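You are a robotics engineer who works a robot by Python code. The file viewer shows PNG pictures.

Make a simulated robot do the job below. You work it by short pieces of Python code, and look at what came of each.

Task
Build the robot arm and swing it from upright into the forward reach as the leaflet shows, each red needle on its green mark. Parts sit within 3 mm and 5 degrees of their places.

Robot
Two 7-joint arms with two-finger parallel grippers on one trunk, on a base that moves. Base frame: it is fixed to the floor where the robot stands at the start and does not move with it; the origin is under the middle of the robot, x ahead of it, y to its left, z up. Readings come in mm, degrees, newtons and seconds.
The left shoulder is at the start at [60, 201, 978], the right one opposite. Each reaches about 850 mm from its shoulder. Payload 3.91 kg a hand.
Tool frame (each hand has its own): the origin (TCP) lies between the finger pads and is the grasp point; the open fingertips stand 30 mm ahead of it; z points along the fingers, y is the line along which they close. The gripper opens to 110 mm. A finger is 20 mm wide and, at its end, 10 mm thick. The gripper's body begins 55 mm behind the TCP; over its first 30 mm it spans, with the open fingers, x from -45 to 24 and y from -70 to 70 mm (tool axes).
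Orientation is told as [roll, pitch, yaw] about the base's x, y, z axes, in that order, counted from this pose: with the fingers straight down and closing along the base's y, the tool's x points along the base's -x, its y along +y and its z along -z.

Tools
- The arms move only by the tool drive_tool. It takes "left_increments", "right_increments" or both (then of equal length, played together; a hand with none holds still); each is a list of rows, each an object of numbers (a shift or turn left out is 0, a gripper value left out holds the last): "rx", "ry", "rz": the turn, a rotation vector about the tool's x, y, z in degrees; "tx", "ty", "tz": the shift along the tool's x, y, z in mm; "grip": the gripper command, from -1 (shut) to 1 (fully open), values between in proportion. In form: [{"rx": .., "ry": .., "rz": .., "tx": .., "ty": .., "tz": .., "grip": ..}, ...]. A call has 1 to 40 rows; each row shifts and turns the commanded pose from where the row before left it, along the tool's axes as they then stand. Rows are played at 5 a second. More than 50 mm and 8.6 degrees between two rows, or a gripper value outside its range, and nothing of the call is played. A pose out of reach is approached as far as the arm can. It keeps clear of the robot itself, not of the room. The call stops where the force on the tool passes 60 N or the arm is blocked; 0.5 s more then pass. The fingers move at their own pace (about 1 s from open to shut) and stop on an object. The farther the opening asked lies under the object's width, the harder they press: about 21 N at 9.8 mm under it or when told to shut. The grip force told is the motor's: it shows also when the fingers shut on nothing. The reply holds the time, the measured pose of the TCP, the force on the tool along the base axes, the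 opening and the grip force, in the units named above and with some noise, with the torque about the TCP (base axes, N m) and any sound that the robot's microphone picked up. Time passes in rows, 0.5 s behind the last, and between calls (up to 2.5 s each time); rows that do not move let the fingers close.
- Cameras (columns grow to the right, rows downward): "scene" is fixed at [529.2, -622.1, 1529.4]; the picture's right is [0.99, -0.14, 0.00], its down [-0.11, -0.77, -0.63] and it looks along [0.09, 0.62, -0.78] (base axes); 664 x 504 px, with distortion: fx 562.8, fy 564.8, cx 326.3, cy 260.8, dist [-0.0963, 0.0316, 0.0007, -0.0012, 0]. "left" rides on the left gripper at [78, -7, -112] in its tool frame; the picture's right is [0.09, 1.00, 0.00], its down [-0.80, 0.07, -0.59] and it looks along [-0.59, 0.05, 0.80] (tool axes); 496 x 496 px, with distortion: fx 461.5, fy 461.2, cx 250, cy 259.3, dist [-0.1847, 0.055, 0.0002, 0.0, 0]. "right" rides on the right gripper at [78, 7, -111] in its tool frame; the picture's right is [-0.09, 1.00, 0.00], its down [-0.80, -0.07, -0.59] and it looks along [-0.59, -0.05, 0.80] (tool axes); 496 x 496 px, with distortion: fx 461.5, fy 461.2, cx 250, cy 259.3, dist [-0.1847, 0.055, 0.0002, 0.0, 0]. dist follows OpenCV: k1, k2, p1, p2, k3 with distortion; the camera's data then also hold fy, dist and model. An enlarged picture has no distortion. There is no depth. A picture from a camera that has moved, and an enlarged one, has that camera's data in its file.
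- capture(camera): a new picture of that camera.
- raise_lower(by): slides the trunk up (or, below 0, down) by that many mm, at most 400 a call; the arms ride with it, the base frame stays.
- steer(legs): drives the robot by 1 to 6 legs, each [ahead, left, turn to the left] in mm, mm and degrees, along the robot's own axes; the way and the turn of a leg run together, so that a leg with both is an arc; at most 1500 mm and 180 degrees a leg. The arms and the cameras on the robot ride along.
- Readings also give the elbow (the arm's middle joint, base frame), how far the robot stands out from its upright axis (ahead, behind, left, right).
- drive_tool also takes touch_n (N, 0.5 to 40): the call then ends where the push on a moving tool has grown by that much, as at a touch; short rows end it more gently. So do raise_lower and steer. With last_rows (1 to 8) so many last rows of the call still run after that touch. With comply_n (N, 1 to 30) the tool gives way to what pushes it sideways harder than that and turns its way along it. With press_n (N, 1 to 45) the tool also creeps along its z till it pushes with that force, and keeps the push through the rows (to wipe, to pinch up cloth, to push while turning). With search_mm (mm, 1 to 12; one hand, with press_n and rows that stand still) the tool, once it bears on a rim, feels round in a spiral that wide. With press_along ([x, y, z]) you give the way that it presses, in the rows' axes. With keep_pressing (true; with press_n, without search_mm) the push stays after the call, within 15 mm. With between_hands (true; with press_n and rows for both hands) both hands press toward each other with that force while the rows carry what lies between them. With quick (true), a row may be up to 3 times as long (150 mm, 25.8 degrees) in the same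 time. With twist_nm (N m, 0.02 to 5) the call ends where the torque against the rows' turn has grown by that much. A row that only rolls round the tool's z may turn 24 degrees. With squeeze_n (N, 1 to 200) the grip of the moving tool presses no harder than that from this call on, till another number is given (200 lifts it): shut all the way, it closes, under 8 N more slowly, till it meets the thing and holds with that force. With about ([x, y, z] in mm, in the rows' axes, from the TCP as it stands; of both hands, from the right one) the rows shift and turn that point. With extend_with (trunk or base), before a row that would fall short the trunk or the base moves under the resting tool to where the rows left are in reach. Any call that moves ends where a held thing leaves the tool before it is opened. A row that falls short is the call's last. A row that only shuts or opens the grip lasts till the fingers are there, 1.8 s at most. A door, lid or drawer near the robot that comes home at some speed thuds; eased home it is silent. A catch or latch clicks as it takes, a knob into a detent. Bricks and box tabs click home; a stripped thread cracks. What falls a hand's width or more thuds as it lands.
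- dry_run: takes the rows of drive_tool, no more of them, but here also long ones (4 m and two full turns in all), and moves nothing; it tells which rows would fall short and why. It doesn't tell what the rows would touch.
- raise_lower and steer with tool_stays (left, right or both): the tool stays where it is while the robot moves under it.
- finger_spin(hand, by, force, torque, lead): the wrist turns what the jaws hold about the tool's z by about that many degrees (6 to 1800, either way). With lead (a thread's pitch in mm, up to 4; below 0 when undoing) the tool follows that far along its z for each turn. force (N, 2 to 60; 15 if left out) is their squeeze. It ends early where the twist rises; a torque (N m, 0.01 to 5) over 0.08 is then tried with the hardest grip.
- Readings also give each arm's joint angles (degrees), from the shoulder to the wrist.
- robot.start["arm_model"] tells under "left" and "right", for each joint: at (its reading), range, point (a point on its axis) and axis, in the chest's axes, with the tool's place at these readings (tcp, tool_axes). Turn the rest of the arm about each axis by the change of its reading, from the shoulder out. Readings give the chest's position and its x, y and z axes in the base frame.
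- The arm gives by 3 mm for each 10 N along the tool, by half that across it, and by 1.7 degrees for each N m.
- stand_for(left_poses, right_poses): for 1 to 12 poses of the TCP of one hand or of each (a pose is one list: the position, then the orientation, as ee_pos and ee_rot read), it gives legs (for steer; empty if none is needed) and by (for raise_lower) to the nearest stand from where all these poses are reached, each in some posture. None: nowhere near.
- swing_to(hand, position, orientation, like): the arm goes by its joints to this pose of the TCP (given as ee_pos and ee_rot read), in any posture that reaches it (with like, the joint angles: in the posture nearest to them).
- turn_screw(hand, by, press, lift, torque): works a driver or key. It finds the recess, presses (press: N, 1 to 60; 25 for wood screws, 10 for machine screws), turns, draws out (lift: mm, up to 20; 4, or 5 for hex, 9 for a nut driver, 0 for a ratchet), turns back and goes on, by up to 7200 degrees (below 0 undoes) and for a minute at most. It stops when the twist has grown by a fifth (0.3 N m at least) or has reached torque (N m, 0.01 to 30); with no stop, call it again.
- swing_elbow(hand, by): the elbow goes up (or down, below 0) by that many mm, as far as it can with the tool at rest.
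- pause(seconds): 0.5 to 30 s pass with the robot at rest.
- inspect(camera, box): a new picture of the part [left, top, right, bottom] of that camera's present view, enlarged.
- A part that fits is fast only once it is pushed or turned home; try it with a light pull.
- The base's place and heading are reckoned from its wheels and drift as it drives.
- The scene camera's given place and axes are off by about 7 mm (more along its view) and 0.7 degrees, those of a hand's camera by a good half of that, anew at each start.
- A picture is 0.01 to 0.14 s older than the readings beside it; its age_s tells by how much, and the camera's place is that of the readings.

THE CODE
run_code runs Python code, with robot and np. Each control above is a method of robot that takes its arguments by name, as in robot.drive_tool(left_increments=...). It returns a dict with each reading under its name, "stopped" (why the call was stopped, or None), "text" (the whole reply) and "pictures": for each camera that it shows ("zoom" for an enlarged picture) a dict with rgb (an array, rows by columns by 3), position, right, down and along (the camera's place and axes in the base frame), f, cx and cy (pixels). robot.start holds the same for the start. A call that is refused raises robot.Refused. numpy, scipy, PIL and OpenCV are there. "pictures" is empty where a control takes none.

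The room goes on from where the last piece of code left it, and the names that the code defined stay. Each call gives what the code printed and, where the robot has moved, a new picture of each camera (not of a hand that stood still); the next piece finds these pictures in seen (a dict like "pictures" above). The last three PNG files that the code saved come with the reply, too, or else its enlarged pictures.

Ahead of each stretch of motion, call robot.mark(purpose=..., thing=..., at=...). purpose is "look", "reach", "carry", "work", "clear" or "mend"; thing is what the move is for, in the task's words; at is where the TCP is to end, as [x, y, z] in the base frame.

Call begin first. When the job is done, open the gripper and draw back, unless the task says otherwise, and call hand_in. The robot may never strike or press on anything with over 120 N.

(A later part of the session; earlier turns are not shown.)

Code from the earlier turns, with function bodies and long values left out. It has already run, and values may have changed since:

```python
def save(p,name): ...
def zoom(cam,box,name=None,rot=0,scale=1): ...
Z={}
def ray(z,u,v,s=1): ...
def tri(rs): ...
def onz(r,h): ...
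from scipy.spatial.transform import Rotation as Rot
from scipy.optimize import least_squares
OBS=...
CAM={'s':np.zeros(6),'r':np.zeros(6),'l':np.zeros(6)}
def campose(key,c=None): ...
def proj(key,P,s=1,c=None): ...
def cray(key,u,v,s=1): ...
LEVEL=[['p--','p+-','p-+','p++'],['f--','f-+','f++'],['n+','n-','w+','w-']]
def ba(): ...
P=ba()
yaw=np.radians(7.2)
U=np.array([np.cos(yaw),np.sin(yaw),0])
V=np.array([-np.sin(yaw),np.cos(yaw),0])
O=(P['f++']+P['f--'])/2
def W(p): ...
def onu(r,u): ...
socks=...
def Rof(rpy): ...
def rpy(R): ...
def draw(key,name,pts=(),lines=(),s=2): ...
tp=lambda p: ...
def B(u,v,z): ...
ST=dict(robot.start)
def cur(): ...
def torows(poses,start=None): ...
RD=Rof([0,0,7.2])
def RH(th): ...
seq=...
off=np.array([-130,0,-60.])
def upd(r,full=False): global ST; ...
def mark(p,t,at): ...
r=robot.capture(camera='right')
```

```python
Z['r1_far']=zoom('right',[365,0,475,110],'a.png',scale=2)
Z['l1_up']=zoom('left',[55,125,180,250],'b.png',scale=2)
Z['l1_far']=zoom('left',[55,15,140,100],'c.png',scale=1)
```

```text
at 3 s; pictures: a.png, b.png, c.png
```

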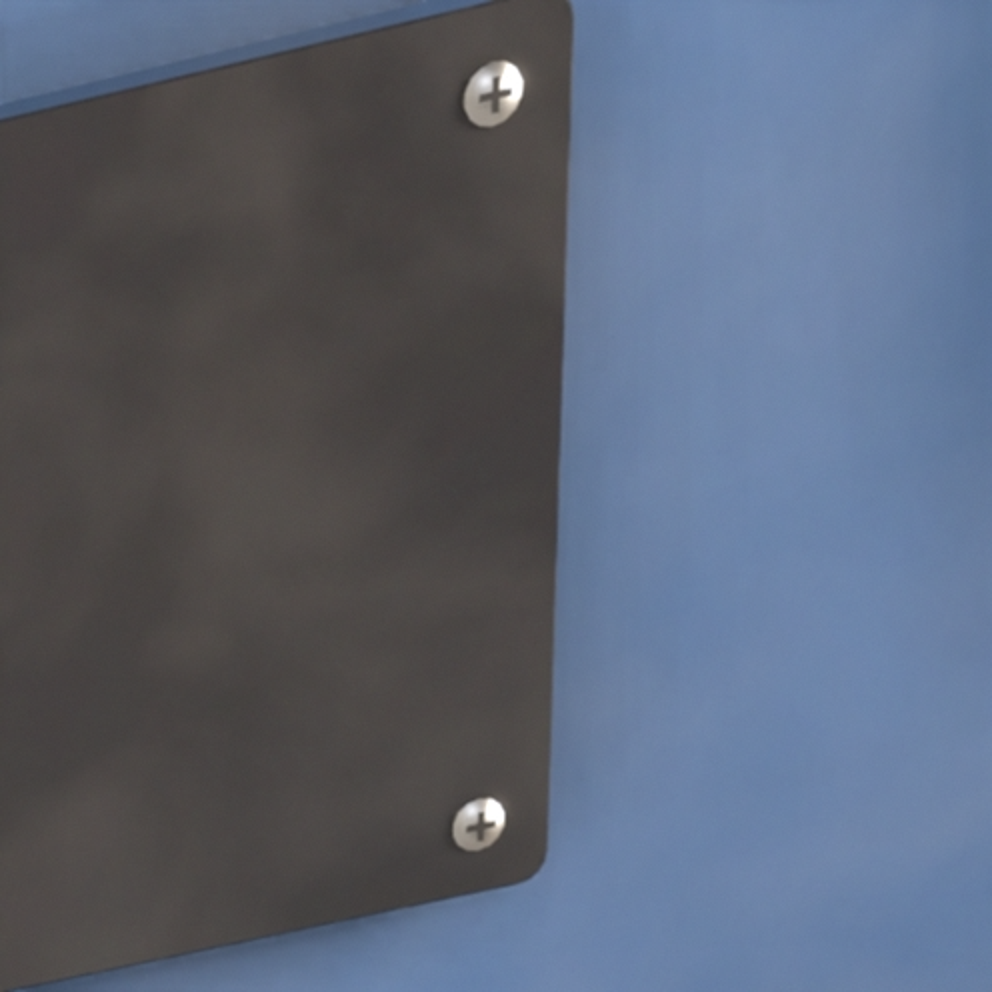

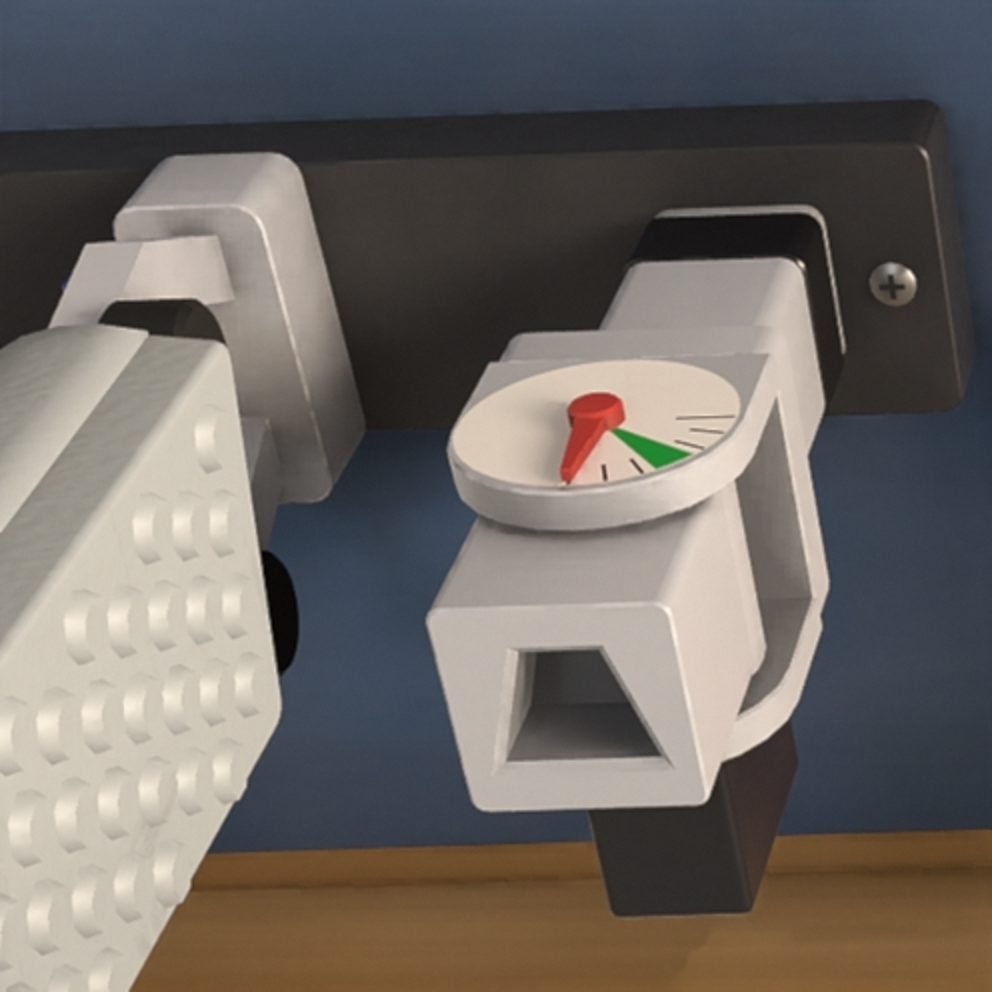

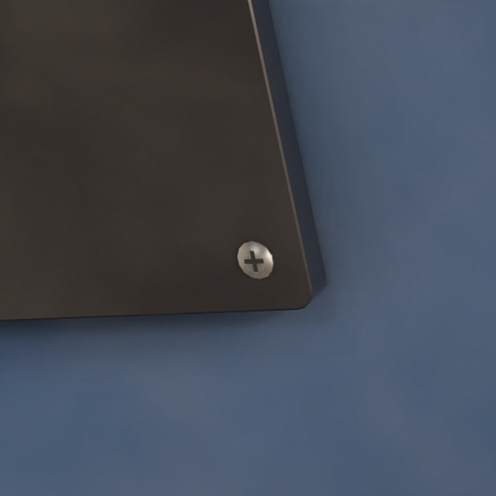

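```python
def add(key,s,**kw):
    for n,(u,v) in kw.items(): OBS.append((key,n,u,v,s))
def addd(key,s,d):
    for n,(u,v) in d.items(): OBS.append((key,n,u,v,s))
def sock(key,s,name,pts):  # n+, w+, w-, n-
    for c,p in zip(['n+','w+','w-','n-'],pts):
        if p is not None: OBS.append((key,name+c,p[0],p[1],s))
addd('r1_base',2,{'p--':(129,193),'p+-':(376,847),'f--':(315,318),'f-+':(704,229),'f++':(819,624),'f+-':(452,704)})
addd('s_base',1.5,{'f+-':(657,411)})
sock('r1_base',2,'',[(580,419),(681,573),(483,618),(475,441)])
for n,(k,pts) in socks.items(): sock(k,1.5,n,pts)
sock('r1_fore',2,'fore',[(319,746),(393,853),(216,884),(220,763)])
sock('r1_fore',2,'servo',[(851,342),(907,436),(757,463),(769,356)])
sock('r1_tur',2,'tur',[(618,665),(693,811),(451,854),(489,688)])
sock('l1_up',2,'up',[(613,646),(678,770),(492,773),(507,648)])
addd('r1_far',2,{'p-+':(495,94),'p++':(480,827)})
addd('l1_up',2,{'rk+':(892,287),'uphub':(595,405)}); addd('l_rack',2,{'uphub':(594,668)}); addd('l1_far',1,{'p++':(253.5,261.5)})
LEVEL[1].append('f+-')
STN={}
def stn(key): return key.split('_')[0]
def campose(key,c=None):
    z=Z[key]
    if c is None: c=CAM[key[0]]+STN.get(stn(key),0)
    if '_R' not in z:
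        R=np.array([z['right'],z['down'],z['along']]).T
        A,_,Vt=np.linalg.svd(R); z['_R']=A@Vt
    R=z['_R']
    return np.array(z['position'])+R@c[:3], R@Rot.from_rotvec(np.radians(c[3:])).as_matrix()
EXTRA=[]
def ba(verbose=True):
    global P,O,U,V,yaw
    names=sorted({o[1] for o in OBS if len({stn(q[0]) for q in OBS if q[1]==o[1]})>1})
    sts=sorted({stn(o[0]) for o in OBS if o[0][0]!='s'})
    P0=np.array([tri([cray(k,u,v,s) for k,p,u,v,s in OBS if p==n])[0] for n in names]); n0=18+6*len(sts)
    groups={}
    for k,p,u,v,s in OBS:
        if p in names: groups.setdefault((k,s),[]).append((names.index(p),u,v))
    groups={k:np.array(g) for k,g in groups.items()}
    def res(x,show=False):
        C={k:x[6*i:6*i+6] for i,k in enumerate('srl')}; S={k:x[18+6*i:24+6*i] for i,k in enumerate(sts)}
        PP=x[n0:].reshape(-1,3); Pd=dict(zip(names,PP)); r=[]
        for (k,s),g in groups.items():
            q=PP[g[:,0].astype(int)]; dist=np.linalg.norm(q-Z[k]['position'],axis=1)[:,None]
            e=(proj(k,q,s,C[k[0]]+S.get(stn(k),0))-g[:,1:])/s/Z[k]['f']*dist
            if show:
                for i,ee in zip(g[:,0],e):
                    if np.linalg.norm(ee)>0.5: print('resid',k,names[int(i)],ee)
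            r+=list(e.ravel()/0.2)
        r+=list(C['s']/[4,4,7,.4,.4,.4])+list(C['r']/[2.3,2.3,3,.25,.25,.25])+list(C['l']/[2.3,2.3,3,.25,.25,.25])
        for k in sts: r+=list(S[k]/([1.5]*3+[.12]*3 if len(k)==1 else [.5]*3+[.06]*3))
        for L in LEVEL:
            zz=np.array([Pd[n][2] for n in L if n in Pd]); r+=list((zz-zz.mean())/0.05)
        for f in EXTRA: r+=list(f(C,Pd))
        return np.array(r)
    s=least_squares(res,np.r_[CAM['s'],CAM['r'],CAM['l'],np.concatenate([STN.get(k,np.zeros(6)) for k in sts]),P0.ravel()])
    for i,k in enumerate('srl'): CAM[k]=s.x[6*i:6*i+6]
    for i,k in enumerate(sts): STN[k]=s.x[18+6*i:24+6*i]
    res(s.x,True); P=dict(zip(names,s.x[n0:].reshape(-1,3)))
    d=P['p-+']-P['p--']+P['p++']-P['p+-']; yaw=np.arctan2(-d[0],d[1]); U=np.array([np.cos(yaw),np.sin(yaw),0]); V=np.array([-np.sin(yaw),np.cos(yaw),0])
    O=np.mean([P[k] for k in LEVEL[1]],0); O[2]=0
    print('cost',round(s.cost,1),'O',O,'yaw',np.degrees(yaw))
    if verbose: print(CAM,STN)
def sockinfo(n):
    q=np.array([W(P[n+c]) for c in ['n+','w+','w-','n-']]); d=q[1]-q[2]+q[0]-q[3]; e=q[1]+q[2]-q[0]-q[3]
    print(n or 'base',q.mean(0),'yaw',np.degrees([np.arctan2(-d[0],d[1]),np.arctan2(e[1],e[0])]),'z',q[:,2]); return q.mean(0)
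ba()
for n in ['','tur','up','fore','servo']: sockinfo(n)
for n in ['uphub','rk+','p--','p++']: print(n,W(P[n]))
```

```text
cost 23.9 O [ 579.89 -302.68    0.  ] yaw 7.1827455593606375
{'s': array([4.85, 2.08, 4.02, 0.26, 0.08, 0.03]), 'r': array([ 1.28,  0.42, -3.15,  0.05,  0.29,  0.14]), 'l': array([-0.8 , -1.27, -0.16, -0.01, -0.06,  0.12])} {'l': array([ 0.23, -0.15, -1.11, -0.  ,  0.04,  0.01]), 'l1': array([-0.06, -0.04,  0.12, -0.  , -0.01,  0.  ]), 'r': array([ 1.28,  0.43, -1.39, -0.01,  0.05,  0.1 ]), 'r1': array([-0.08, -0.03,  0.07,  0.  ,  0.01, -0.02])}
base [ -0.02  -0.03 779.76] yaw [-0.41  0.37] z [779.75 779.75 779.78 779.76]
tur [159.1  159.07 849.02] yaw [-0.21 -0.08] z [848.8  848.77 849.53 848.96]
up [158.53 313.22 888.8 ] yaw [-3.14 -0.62] z [888.22 888.75 889.63 888.58]
fore [159.1   25.09 860.73] yaw [-1.14 -0.44] z [860.31 860.55 861.09 860.95]
servo [158.83  89.5  796.41] yaw [-1.38  0.28] z [795.85 796.37 797.02 796.41]
uphub [135.51 312.62 852.27]
rk+ [158.72 334.05 765.01]
p-- [-44.7  -44.77 759.64]
p++ [ 44.65 272.95 759.64]
at 3 s; pictures: none, as the robot has not moved
```

```python
def G(w): return w/55.-1
def path(wps,R1=None,grip=None,vmax=42,acc=14,rad=40,start=None,wmax=7.5,rspan=(0,1),gat=0.0):
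    p0,Ra=cur() if start is None else start; R1=Ra if R1 is None else R1
    pts=[p0]+[np.array(w,float) for w in wps]; dense=[p0]
    for i in range(1,len(pts)-1):
        a,b,c=pts[i-1],pts[i],pts[i+1]; la,lc=np.linalg.norm(a-b),np.linalg.norm(c-b)
        rr=rad[i-1] if np.ndim(rad) else rad
        s=b+(a-b)/la*min(rr,la*(1 if i==1 else .5)); e=b+(c-b)/lc*min(rr,lc*(1 if i==len(pts)-2 else .5))
        for t in np.linspace(0,1,20): dense.append((1-t)**2*s+2*t*(1-t)*b+t*t*e)
    dense.append(pts[-1]); dense=np.array(dense); S=np.r_[0,np.cumsum(np.linalg.norm(np.diff(dense,axis=0),axis=1))]; L=max(S[-1],1e-6)
    rv=Rot.from_matrix(Ra.T@R1).as_rotvec(); ang=np.degrees(np.linalg.norm(rv))
    Le=max(L,ang/(rspan[1]-rspan[0])/wmax*vmax)
    v=min(vmax,np.sqrt(Le*acc)); ta=v/acc; T=Le/v+ta; n=max(1,int(np.ceil(T))); out=[]
    for i in range(1,n+1):
        t=T*i/n; s=0.5*acc*t*t if t<ta else (Le-0.5*acc*(T-t)**2 if t>T-ta else v*(t-ta/2)); f=s/Le
        p=np.array([np.interp(f*L,S,dense[:,j]) for j in range(3)]); fr=np.clip((f-rspan[0])/(rspan[1]-rspan[0]),0,1)
        out.append((p,Ra@Rot.from_rotvec(rv*fr).as_matrix(),grip if f>=gat else None))
    return out
def go(poses,extra=[],start=None,**kw):
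    r=robot.drive_tool(right_increments=torows(poses,start)+extra,**kw); upd(r); print('W',W(cur()[0]),'aim',W(poses[-1][0]) if poses else None); return r
mark('reach','geared turret',B(159,159,846))
r=go(path([B(159,159,960),B(159,159,900)],RD,G(56),rad=60))
Z['r2_tur']=zoom('right',[160,120,340,300],'a.png',scale=2)
```

```text
clock: 6.0
right_ee_pos: [715.6, -122.0, 901.2]
right_ee_rot: [-0.2, -0.1, 7.1]
right_contact_force: [-0.3, -0.7, -0.3]
right_wrist_torque: [-0.01, 0.01, -0.01]
right_grip_width: 56.3
right_grasp_force: 0.0
right_joint angles: [-8.6, 52.8, 3.2, 69.2, -25.0, 64.0, 15.8]
right_elbow: [454.3, -231.9, 1241.5]
right joints allow a turn about the tool's z of: [200.0, -200.0]
robot x, y, heading: [130.5, 0.3, -0.0]
chest position: [130.8, 1.5, 1038.3]
W [157.23 162.29 901.2 ] aim [159. 159. 900.]
at 6 s; pictures: scene, right, a.png
```

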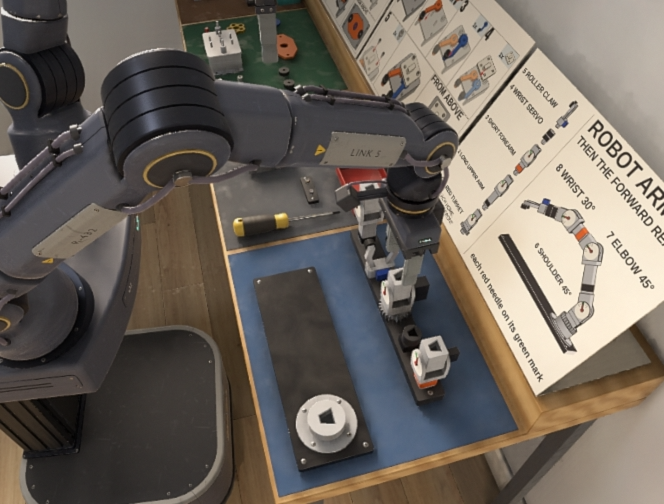

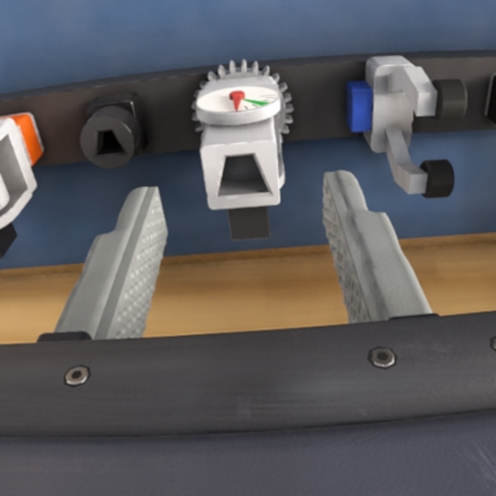

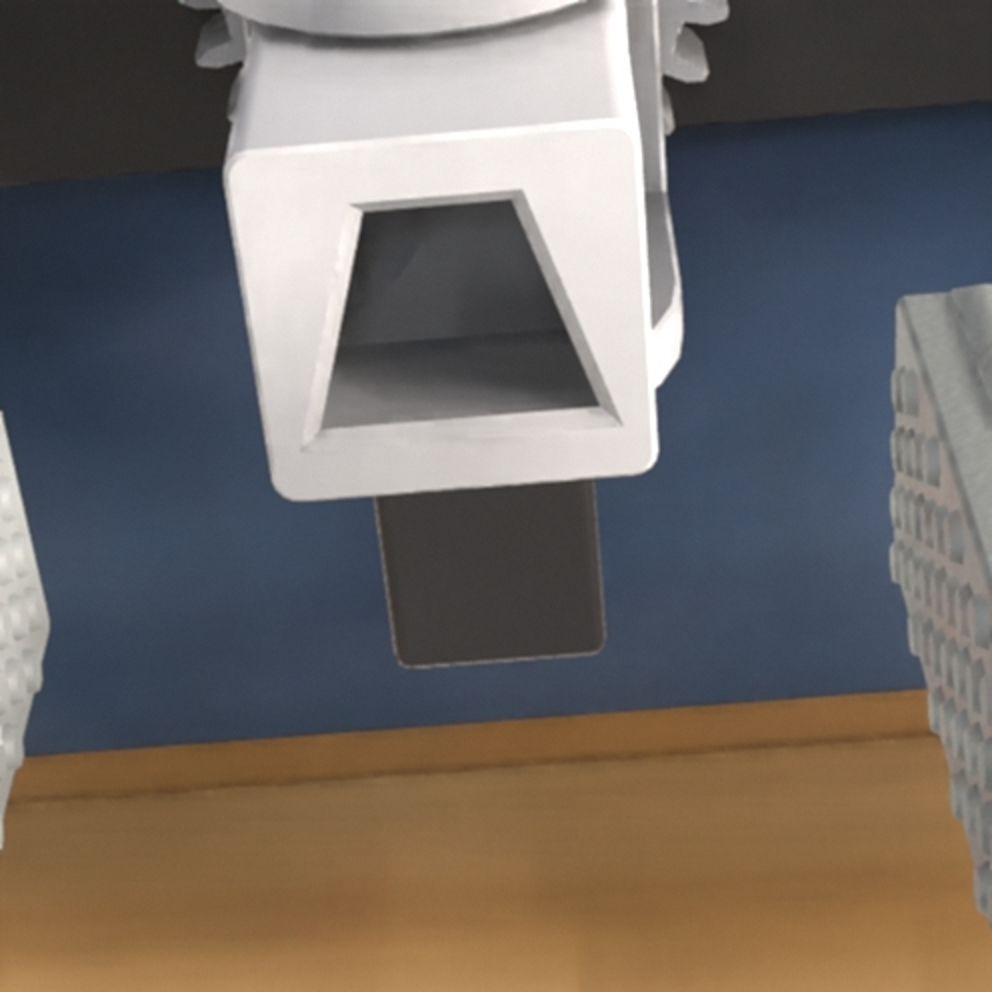

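```python
sock('r2_tur',2,'tur',[(523,189),(623,425),(301,450),(351,203)])
Z['r2_servo']=zoom('right',[60,80,160,180],'a.png',scale=2)
Z['r2_claw']=zoom('right',[335,45,490,205],'b.png',scale=2)
Z['r2_f']=zoom('right',[110,100,380,370])
T,Rr=cur(); tp=lambda p:T+Rr@np.array(p,float); w=ST['right_grip_width']/2
print(Rr.T@(Z['r2_f']['position']-T))
draw('r2_f','c.png',lines=[[tp([10,s*w,-30]),tp([10,s*w,30]),tp([-10,s*w,30]),tp([-10,s*w,-30])] for s in (1,-1)],s=2.4)
```

```text
[  77.23    6.64 -111.16]
at 6 s; pictures: a.png, b.png, c.png
```

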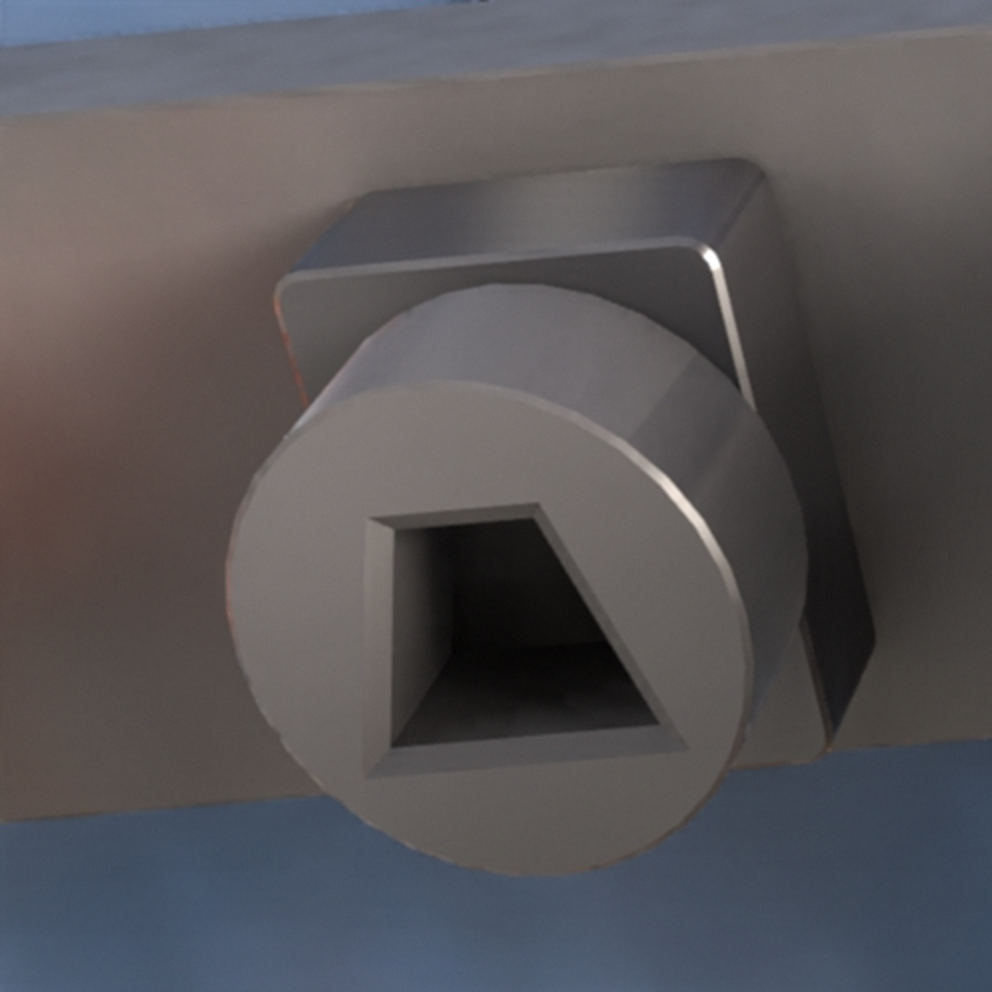

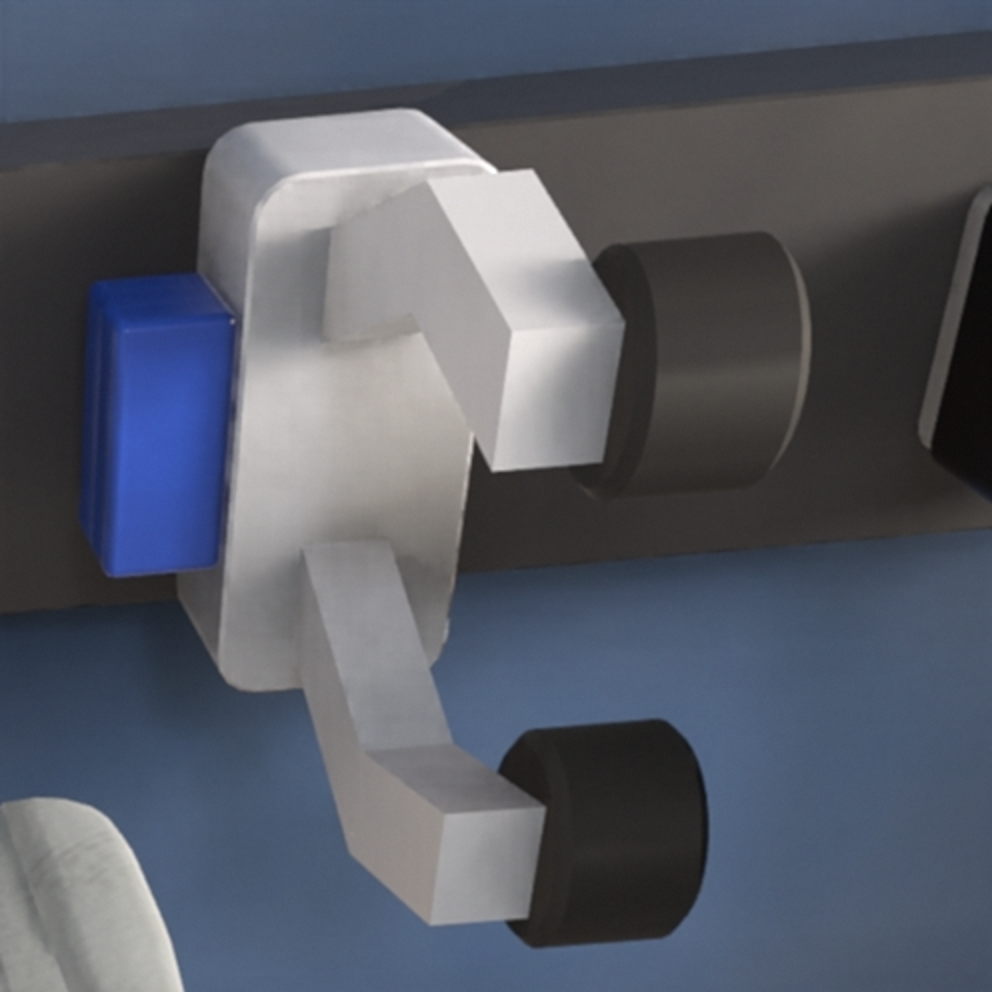

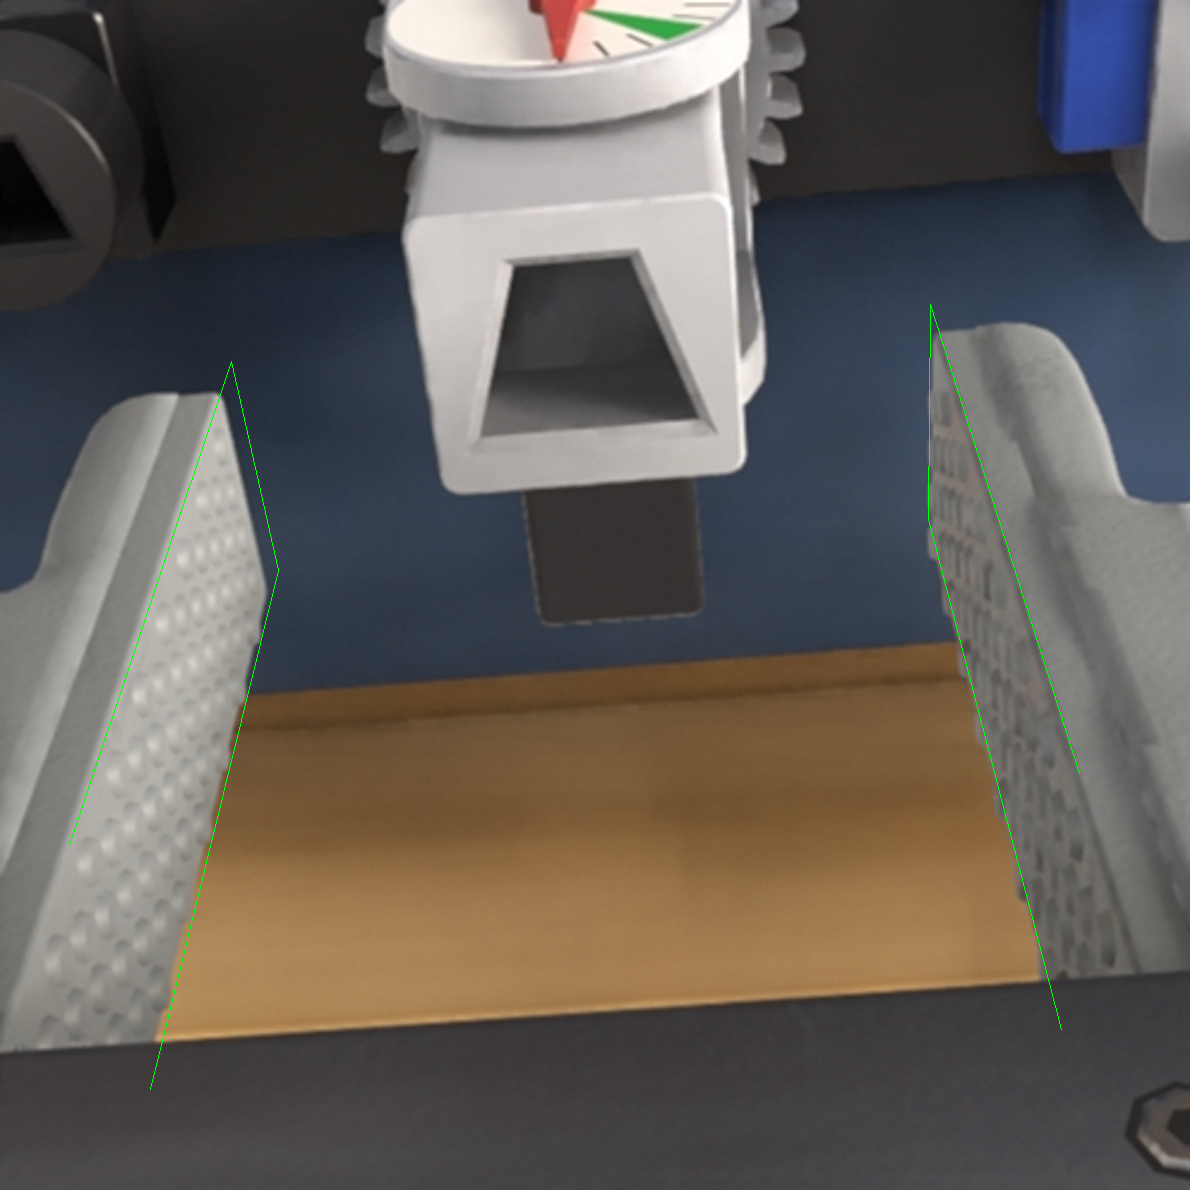

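```python
sock('r2_servo',2,'servo',[(539,502),(690,748),(362,778),(367,517)])
addd('r2_claw',2,{'c1':(625,322),'c2':(601,463),'c3':(493,472),'c4':(513,329),'c5':(545,805),'c6':(528,918),'c7':(431,925),'c8':(444,811)})
addd('s_up',1.5,{'c1':(399,569),'c2':(445,560),'c3':(457,586),'c4':(411,597),'c5':(575,533),'c6':(621,523),'c7':(633,552),'c8':(587,560)})
FP=np.array([tp([10,-w,30]),tp([-10,-w,30]),tp([10,w,30]),tp([-10,w,30])]); FU=np.array([(220,392),(267,592),(934,330),(930,540)])
EXTRA[:]=[lambda C,Pd: (((proj('r2_f',FP,2.4,C['r'])-FU)/2.4/Z['r2_f']['f']*160)/[0.4,1.6]).ravel()]
LEVEL+= [[n+c for c in ['n+','w+','w-','n-']] for n in ['tur','servo','fore','up']]
ba()
for n in ['','tur','up','fore','servo']: sockinfo(n)
for n in ['uphub','rk+','p--','p++']+['c%d'%i for i in range(1,9)]: print(n,W(P[n]))
print('hand',W(cur()[0])); print(EXTRA[0](CAM,P))
```

```text
resid s_up upw- [0.46 0.24]
resid l1_up upw- [ 0.28 -0.52]
cost 47.6 O [ 580.57 -301.83    0.  ] yaw 7.249492097001094
{'s': array([ 5.98,  4.44,  4.05,  0.31,  0.02, -0.02]), 'r': array([ 1.15, -1.4 , -0.99,  0.12,  0.46,  0.14]), 'l': array([ 0.6 , -2.14,  1.94,  0.1 ,  0.19,  0.19])} {'l': array([ 0.53, -0.73, -1.59,  0.02,  0.04,  0.04]), 'l1': array([-0.03, -0.02,  0.23,  0.  ,  0.  ,  0.  ]), 'r': array([ 1.34, -0.11, -1.68,  0.  ,  0.05,  0.06]), 'r1': array([ 0.13,  0.05,  0.12, -0.02,  0.01, -0.03]), 'r2': array([-0.25,  0.01, -0.14,  0.02,  0.01,  0.02])}
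base [ -0.02  -0.06 773.65] yaw [-0.41  0.41] z [773.64 773.64 773.67 773.65]
tur [160.15 160.07 843.42] yaw [0.26 0.03] z [843.42 843.42 843.43 843.42]
up [159.54 315.09 883.72] yaw [-2.52 -0.26] z [883.7  883.72 883.76 883.72]
fore [160.11  25.14 855.18] yaw [-0.22 -0.32] z [855.17 855.18 855.19 855.18]
servo [159.88  90.05 790.49] yaw [-0.19  0.48] z [790.49 790.49 790.51 790.49]
uphub [136.51 314.54 846.67]
rk+ [159.75 336.5  758.82]
p-- [-44.98 -45.07 753.33]
p++ [ 44.97 274.97 753.32]
c1 [136.02 244.02 825.58]
c2 [146.02 243.88 825.65]
c3 [145.68 235.63 826.77]
c4 [135.86 236.05 825.74]
c5 [174.17 244.15 825.11]
c6 [184.28 244.17 825.27]
c7 [184.14 236.18 825.2 ]
c8 [173.71 235.87 825.85]
hand [156.64 161.35 901.2 ]
[ 0.42 -0.51  0.53  0.01 -0.6  -0.29 -0.29  0.08]
at 6 s; pictures: none, as the robot has not moved
```

```python
RD=Rof([0,0,np.degrees(yaw)])
r=go(path([B(160.1,160,880),B(160.1,160,838)],RD,rad=15,acc=8,rspan=(0,0.5)))
Z['r3_tur']=zoom('right',[110,70,390,350],'a.png',scale=2)
draw('r3_tur','a.png',pts=[P['tur'+c] for c in ['n+','w+','w-','n-']])
```

```text
clock: 7.5
right_ee_pos: [719.0, -126.3, 840.1]
right_ee_rot: [0.1, 0.0, 7.5]
right_contact_force: [1.1, -0.3, 0.1]
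right_wrist_torque: [0.01, 0.01, 0.01]
right_grip_width: 56.3
right_grasp_force: 0.2
right_joint angles: [-6.7, 58.9, 2.0, 69.4, -26.0, 57.3, 15.6]
right_elbow: [475.2, -230.6, 1214.0]
right joints allow a turn about the tool's z of: [200.0, -200.0]
robot x, y, heading: [130.5, 0.3, -0.0]
chest position: [130.9, 1.5, 1038.3]
W [159.47 156.66 840.1 ] aim [160.1 160.  838. ]
at 8 s; pictures: scene, right, a.png
```

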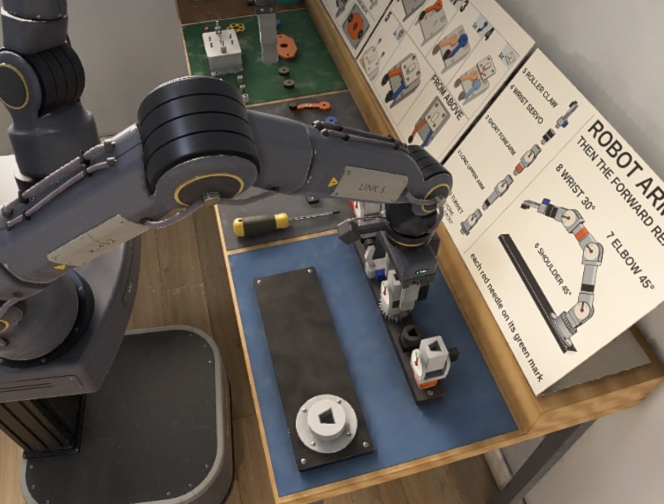

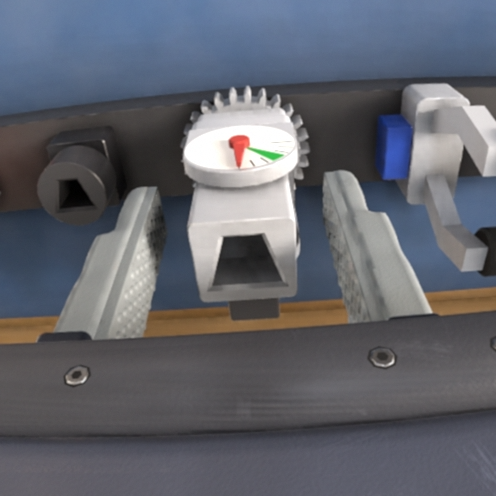

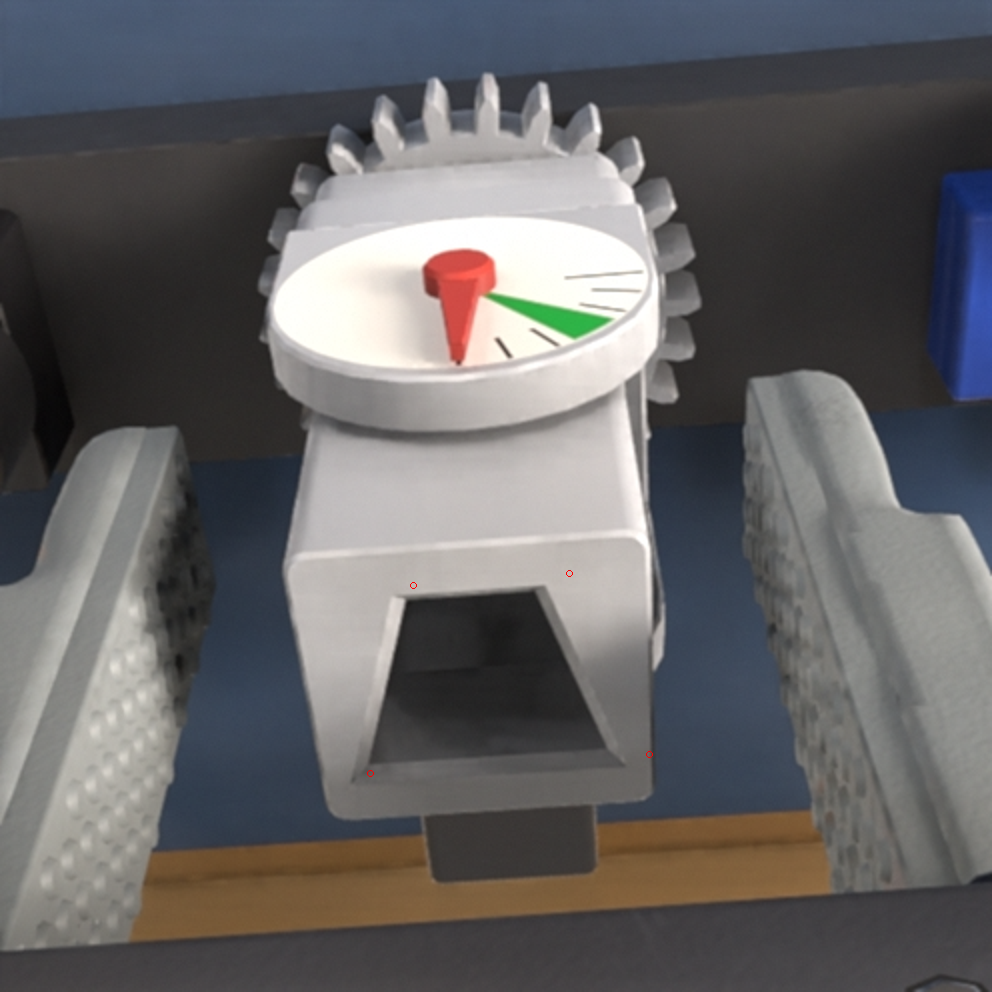

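```python
Z['r3_servo']=zoom('right',[20,120,140,240],'a.png',scale=2)
Z['r3_claw']=zoom('right',[376,180,496,300],'b.png',scale=2)
```

```text
at 8 s; pictures: a.png, b.png
```

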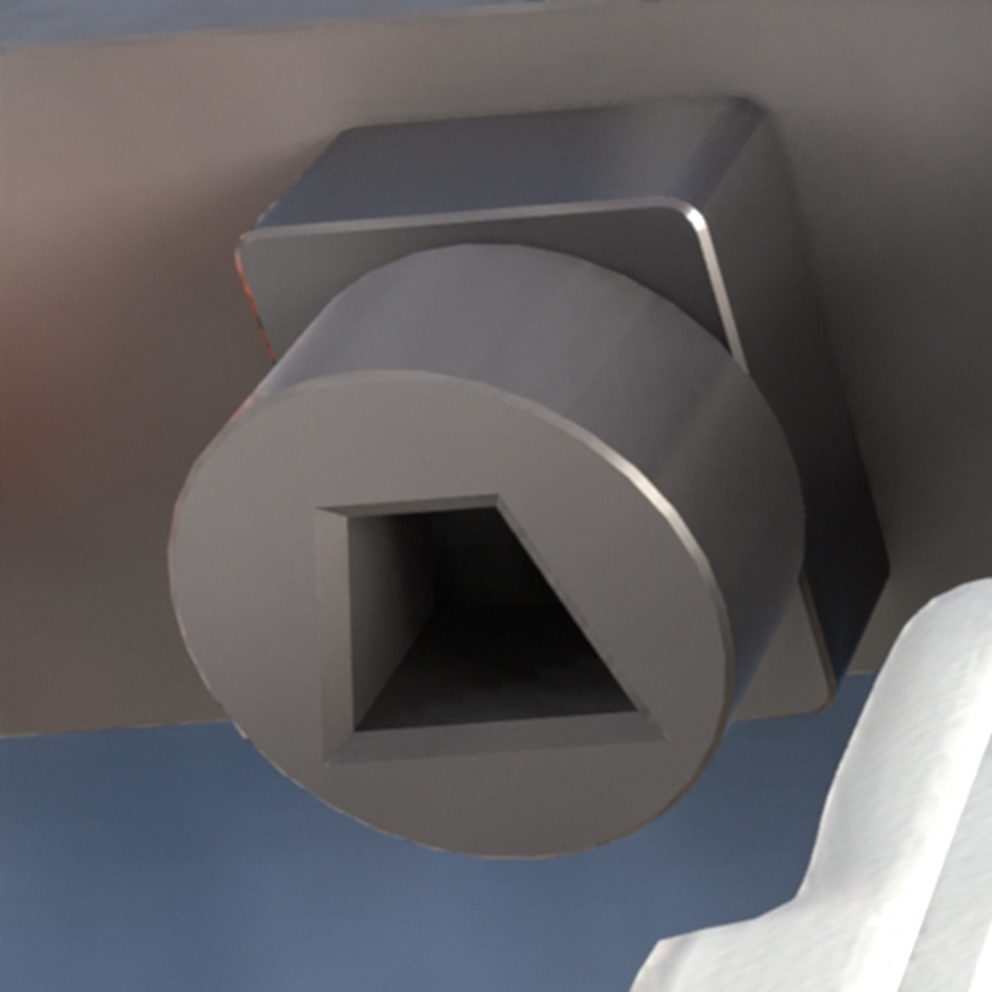

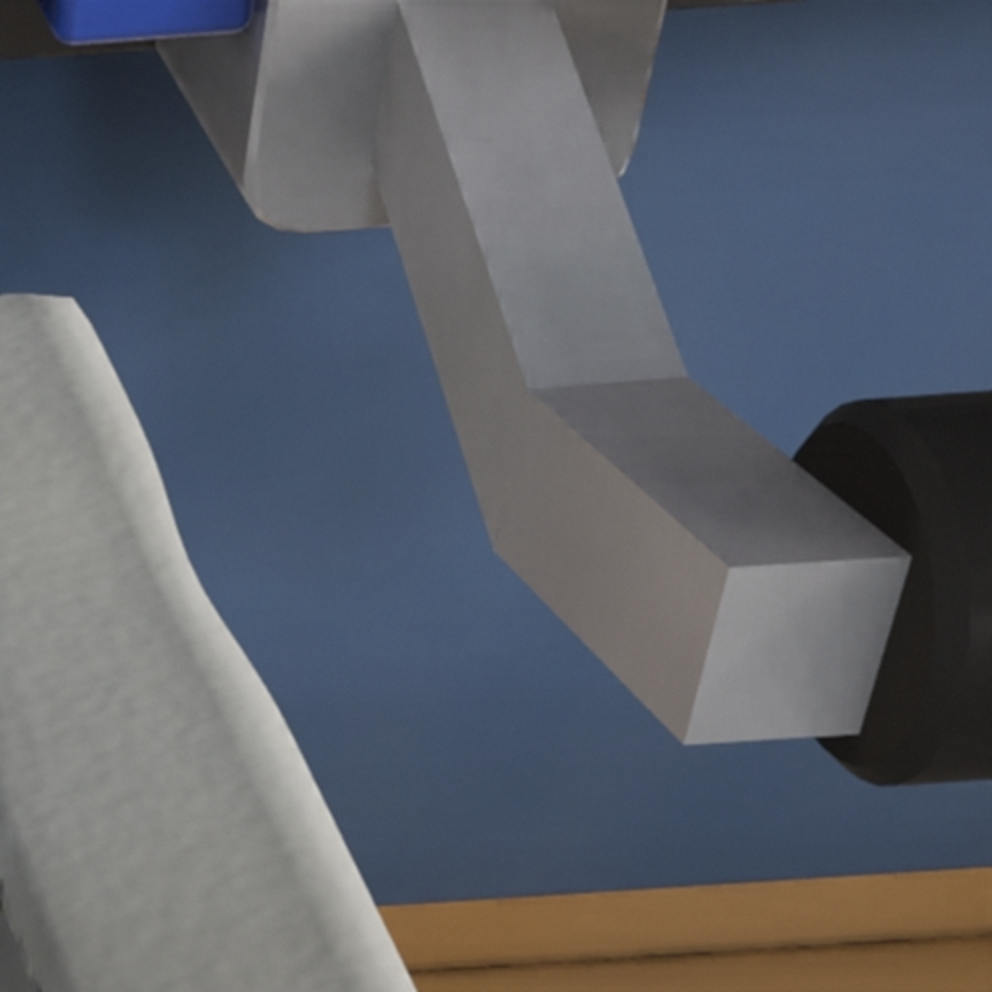

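```python
sock('r3_tur',2,'tur',[(548,587),(628,765),(350,783),(393,596)])
sock('r3_servo',2,'servo',[(499,493),(668,739),(324,765),(315,507)])
addd('r3_claw',2,{'c5':(911,556),'c6':(859,735),'c7':(684,745),'c8':(729,568)})
T,Rr=cur(); print(Rr.T@(Z['r3_tur']['position']-T))
Rs=[Rof(e).T@campose(k,np.zeros(6))[1] for k,e in [('r_base',[.1,.1,0]),('r1_base',[.1,.2,0]),('r2_f',[-.2,-.1,7.1]),('r3_tur',[.1,0,7.5])]]
RM=Rot.from_matrix(Rs).mean().as_matrix(); print([np.degrees(Rot.from_matrix(RM.T@a).as_rotvec()) for a in Rs])
PM=np.array([77.6,6.8,-111.0])
def handof(key,true=True):
    o,R=campose(key,STN.get(stn(key),np.zeros(6)) if true else np.zeros(6)); Rt=R@RM.T; return o-Rt@PM,Rt
T,Rr=handof('r2_f',False); FP=np.array([T+Rr@np.array(p) for p in ([10,-w,30],[-10,-w,30],[10,w,30],[-10,w,30])])
ba()
for n in ['','tur','up','fore','servo']: sockinfo(n)
for k in ['r2_f','r3_tur']:
    for t in (False,True): a,b=handof(k,t); print(k,t,W(a),rpy(b))
```

```text
[  76.67    7.76 -110.49]
[array([ 0.01, -0.06, -0.01]), array([ 0.01, -0.01,  0.03]), array([0.03, 0.13, 0.1 ]), array([-0.05, -0.06, -0.12])]
resid s_up upw- [0.47 0.25]
resid l1_up upw- [ 0.29 -0.52]
cost 54.1 O [ 581.42 -302.6     0.  ] yaw 7.208256265654384
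{'s': array([ 6.26,  4.21,  2.98,  0.26,  0.08, -0.  ]), 'r': array([ 1.79, -1.32, -0.88,  0.05,  0.34,  0.15]), 'l': array([ 0.37, -1.55,  2.23,  0.07,  0.16,  0.19])} {'l': array([ 0.52, -0.8 , -1.47,  0.02,  0.04,  0.04]), 'l1': array([-0.04,  0.02,  0.23, -0.  , -0.  ,  0.  ]), 'r': array([ 1.21, -0.1 , -1.44,  0.01,  0.04,  0.08]), 'r1': array([ 0.02,  0.09,  0.11, -0.03,  0.  , -0.04]), 'r2': array([-0.91,  0.4 ,  0.22, -0.  , -0.03,  0.02]), 'r3': array([ 0.81, -0.45, -0.38,  0.04,  0.04,  0.02])}
base [ -0.03  -0.04 773.35] yaw [-0.41  0.38] z [773.34 773.34 773.37 773.35]
tur [160.37 160.4  843.04] yaw [ 0.16 -0.09] z [843.04 843.04 843.05 843.03]
up [159.65 315.4  883.58] yaw [-2.5  -0.25] z [883.56 883.58 883.62 883.58]
fore [160.32  25.27 855.  ] yaw [-0.19 -0.34] z [854.99 855.   855.01 855.01]
servo [160.08  90.15 790.31] yaw [-0.11  0.3 ] z [790.3  790.31 790.33 790.3 ]
r2_f False [156.12 162.49 901.32] [-0.03 -0.09  7.1 ]
r2_f True [156.49 161.47 901.39] [-0.05 -0.09  7.07]
r3_tur False [159.63 158.45 839.66] [-0.02 -0.04  7.56]
r3_tur True [159.05 159.39 839.65] [ 0.02 -0.01  7.56]
at 8 s; pictures: none, as the robot has not moved
```

```python
r=upd(robot.drive_tool(right_increments=[dict(ty=0.9,tx=-1.0,grip=-1),{},{},{},{}]))
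Z['r4_tur']=zoom('right',[110,70,390,350],'a.png',scale=2)
if 24<ST['right_grip_width']<34:
    mark('carry','geared turret',B(0,0,856))
    r=upd(robot.drive_tool(right_increments=[dict(tz=-4),dict(tz=-8),dict(tz=-10),dict(tz=-10)],touch_n=15))
    Z['r5_tur']=zoom('right',[110,70,390,350],'b.png',scale=2)
```

```text
clock: 8.6
right_ee_pos: [720.0, -123.8, 840.3]
right_ee_rot: [0.0, 0.1, 7.5]
right_contact_force: [-0.3, -0.5, 2.6]
right_mean force: [0.33, -0.32, 0.95]
right_wrist_torque: [-0.03, -0.04, 0.0]
right_grip_width: 30.2
right_grasp_force: 21.1
right_joint angles: [-6.9, 59.1, 2.0, 69.0, -26.0, 57.6, 15.6]
right_elbow: [476.1, -228.8, 1213.0]
right joints allow a turn about the tool's z of: [200.0, -200.0]
robot x, y, heading: [130.5, 0.3, -0.0]
chest position: [130.7, 1.5, 1038.3]
clock: 10.3
right_ee_pos: [719.8, -123.6, 870.5]
right_ee_rot: [0.0, 0.1, 7.5]
right_contact_force: [0.0, 0.0, -1.1]
right_wrist_torque: [-0.01, 0.01, 0.01]
right_grip_width: 30.2
right_grasp_force: 21.1
right_joint angles: [-7.8, 56.1, 2.4, 68.8, -25.2, 60.9, 15.2]
right_elbow: [464.5, -228.3, 1228.1]
right joints allow a turn about the tool's z of: [200.0, -200.0]
robot x, y, heading: [130.5, 0.3, -0.0]
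chest position: [130.9, 1.5, 1038.3]
at 10 s; pictures: scene, right, a.png, b.png
```

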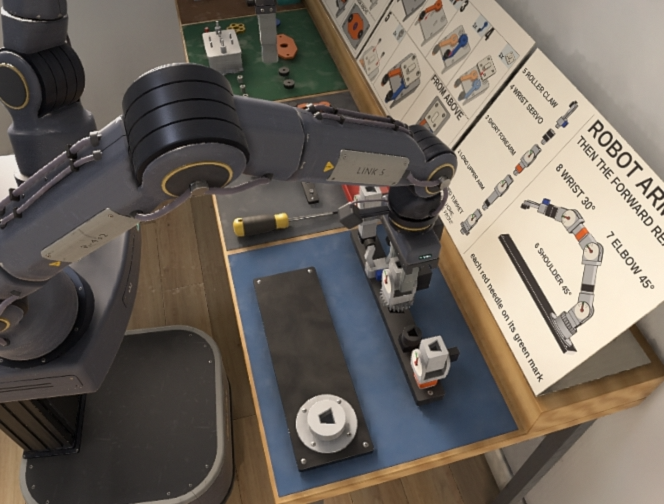

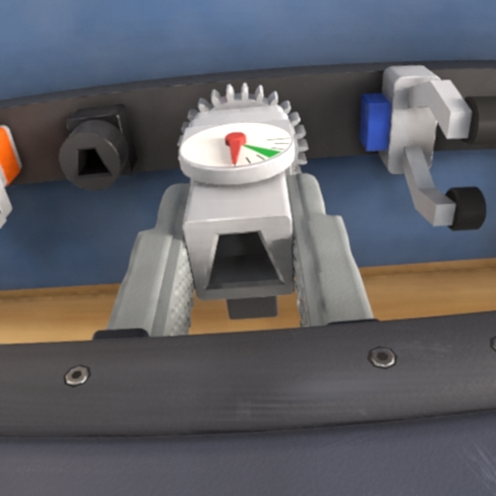

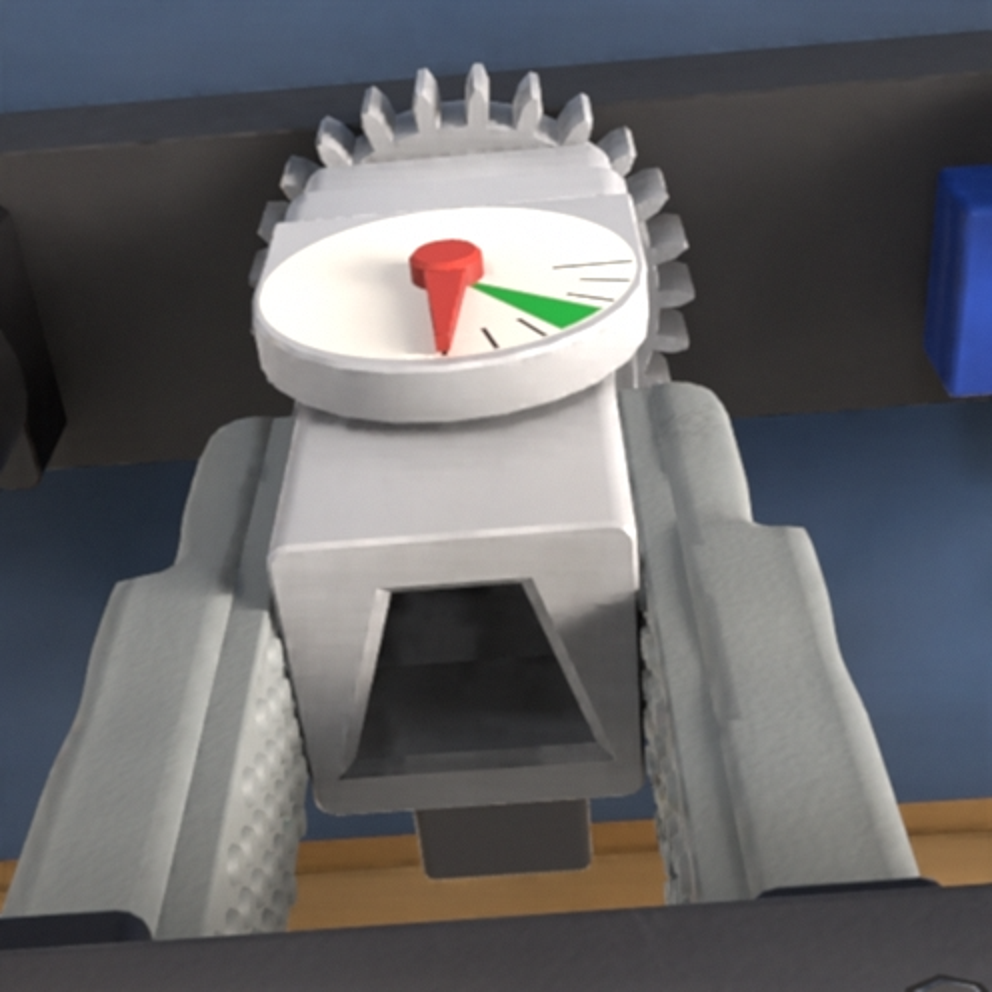

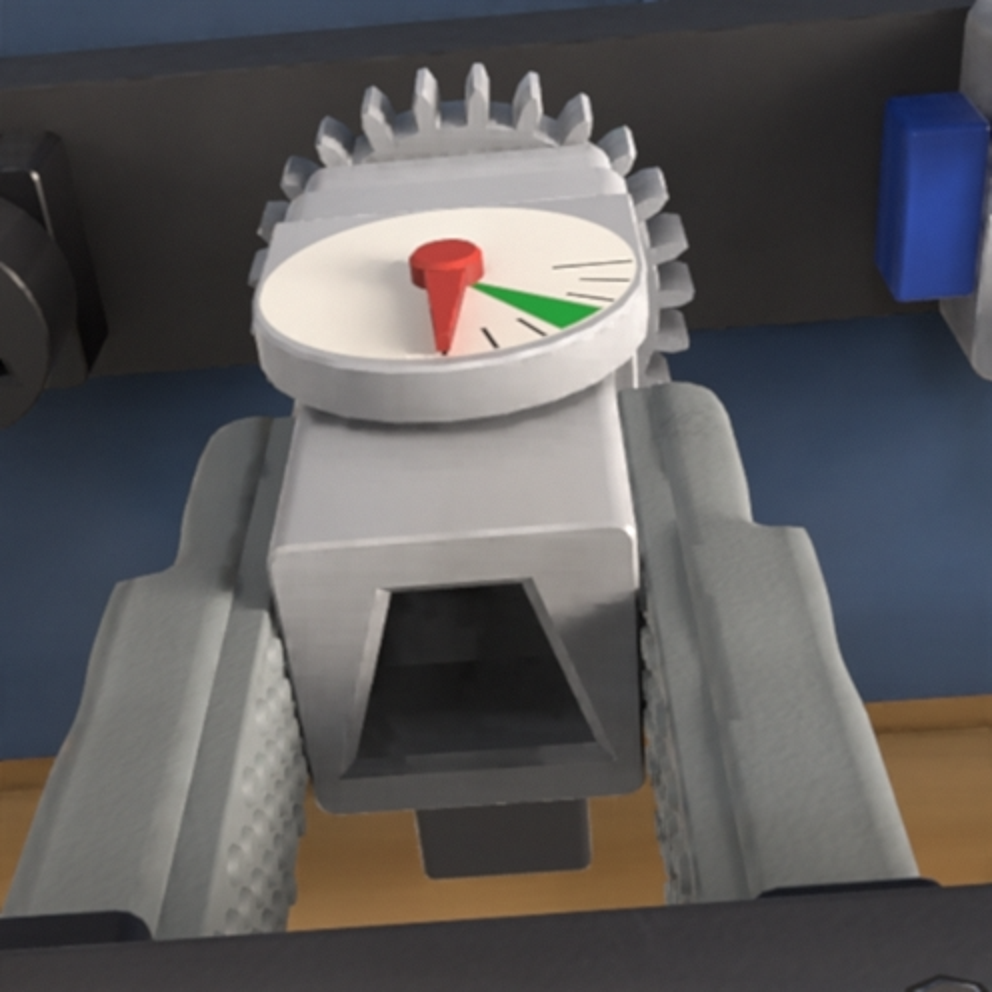

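```python
RD=Rof([0,0,7.3])
r=go(path([B(100,130,895),B(0,0,897),B(0,0,878)],RD,rad=[50,15],start=(B(160.1,160.4,871),Rof([0,0.05,7.5]))))
print(W(handof('r5_tur',False)[0]))
Z['r6_b']=zoom('right',[130,10,370,250],'a.png',scale=2)
Z['s6']=zoom('scene',[275,360,385,470],'b.png',scale=1.5)
print(W(handof('r6_b',False)[0]))
```

```text
clock: 12.4
right_ee_pos: [581.7, -304.6, 876.0]
right_ee_rot: [0.0, 0.2, 7.1]
right_contact_force: [0.1, -0.2, -2.0]
right_wrist_torque: [0.0, 0.05, -0.01]
right_grip_width: 30.2
right_grasp_force: 21.1
right_joint angles: [12.2, 30.8, 0.3, 102.1, -27.8, 46.2, 0.2]
right_elbow: [357.6, -334.9, 1301.0]
right joints allow a turn about the tool's z of: [240.0, -190.0]
robot x, y, heading: [130.5, 0.3, -0.0]
chest position: [130.6, 1.0, 1038.7]
W [  0.02  -2.02 876.  ] aim [  0.   0. 878.]
[160.16 159.8  869.82]
[  1.53  -2.17 876.28]
at 12 s; pictures: scene, right, a.png, b.png
```

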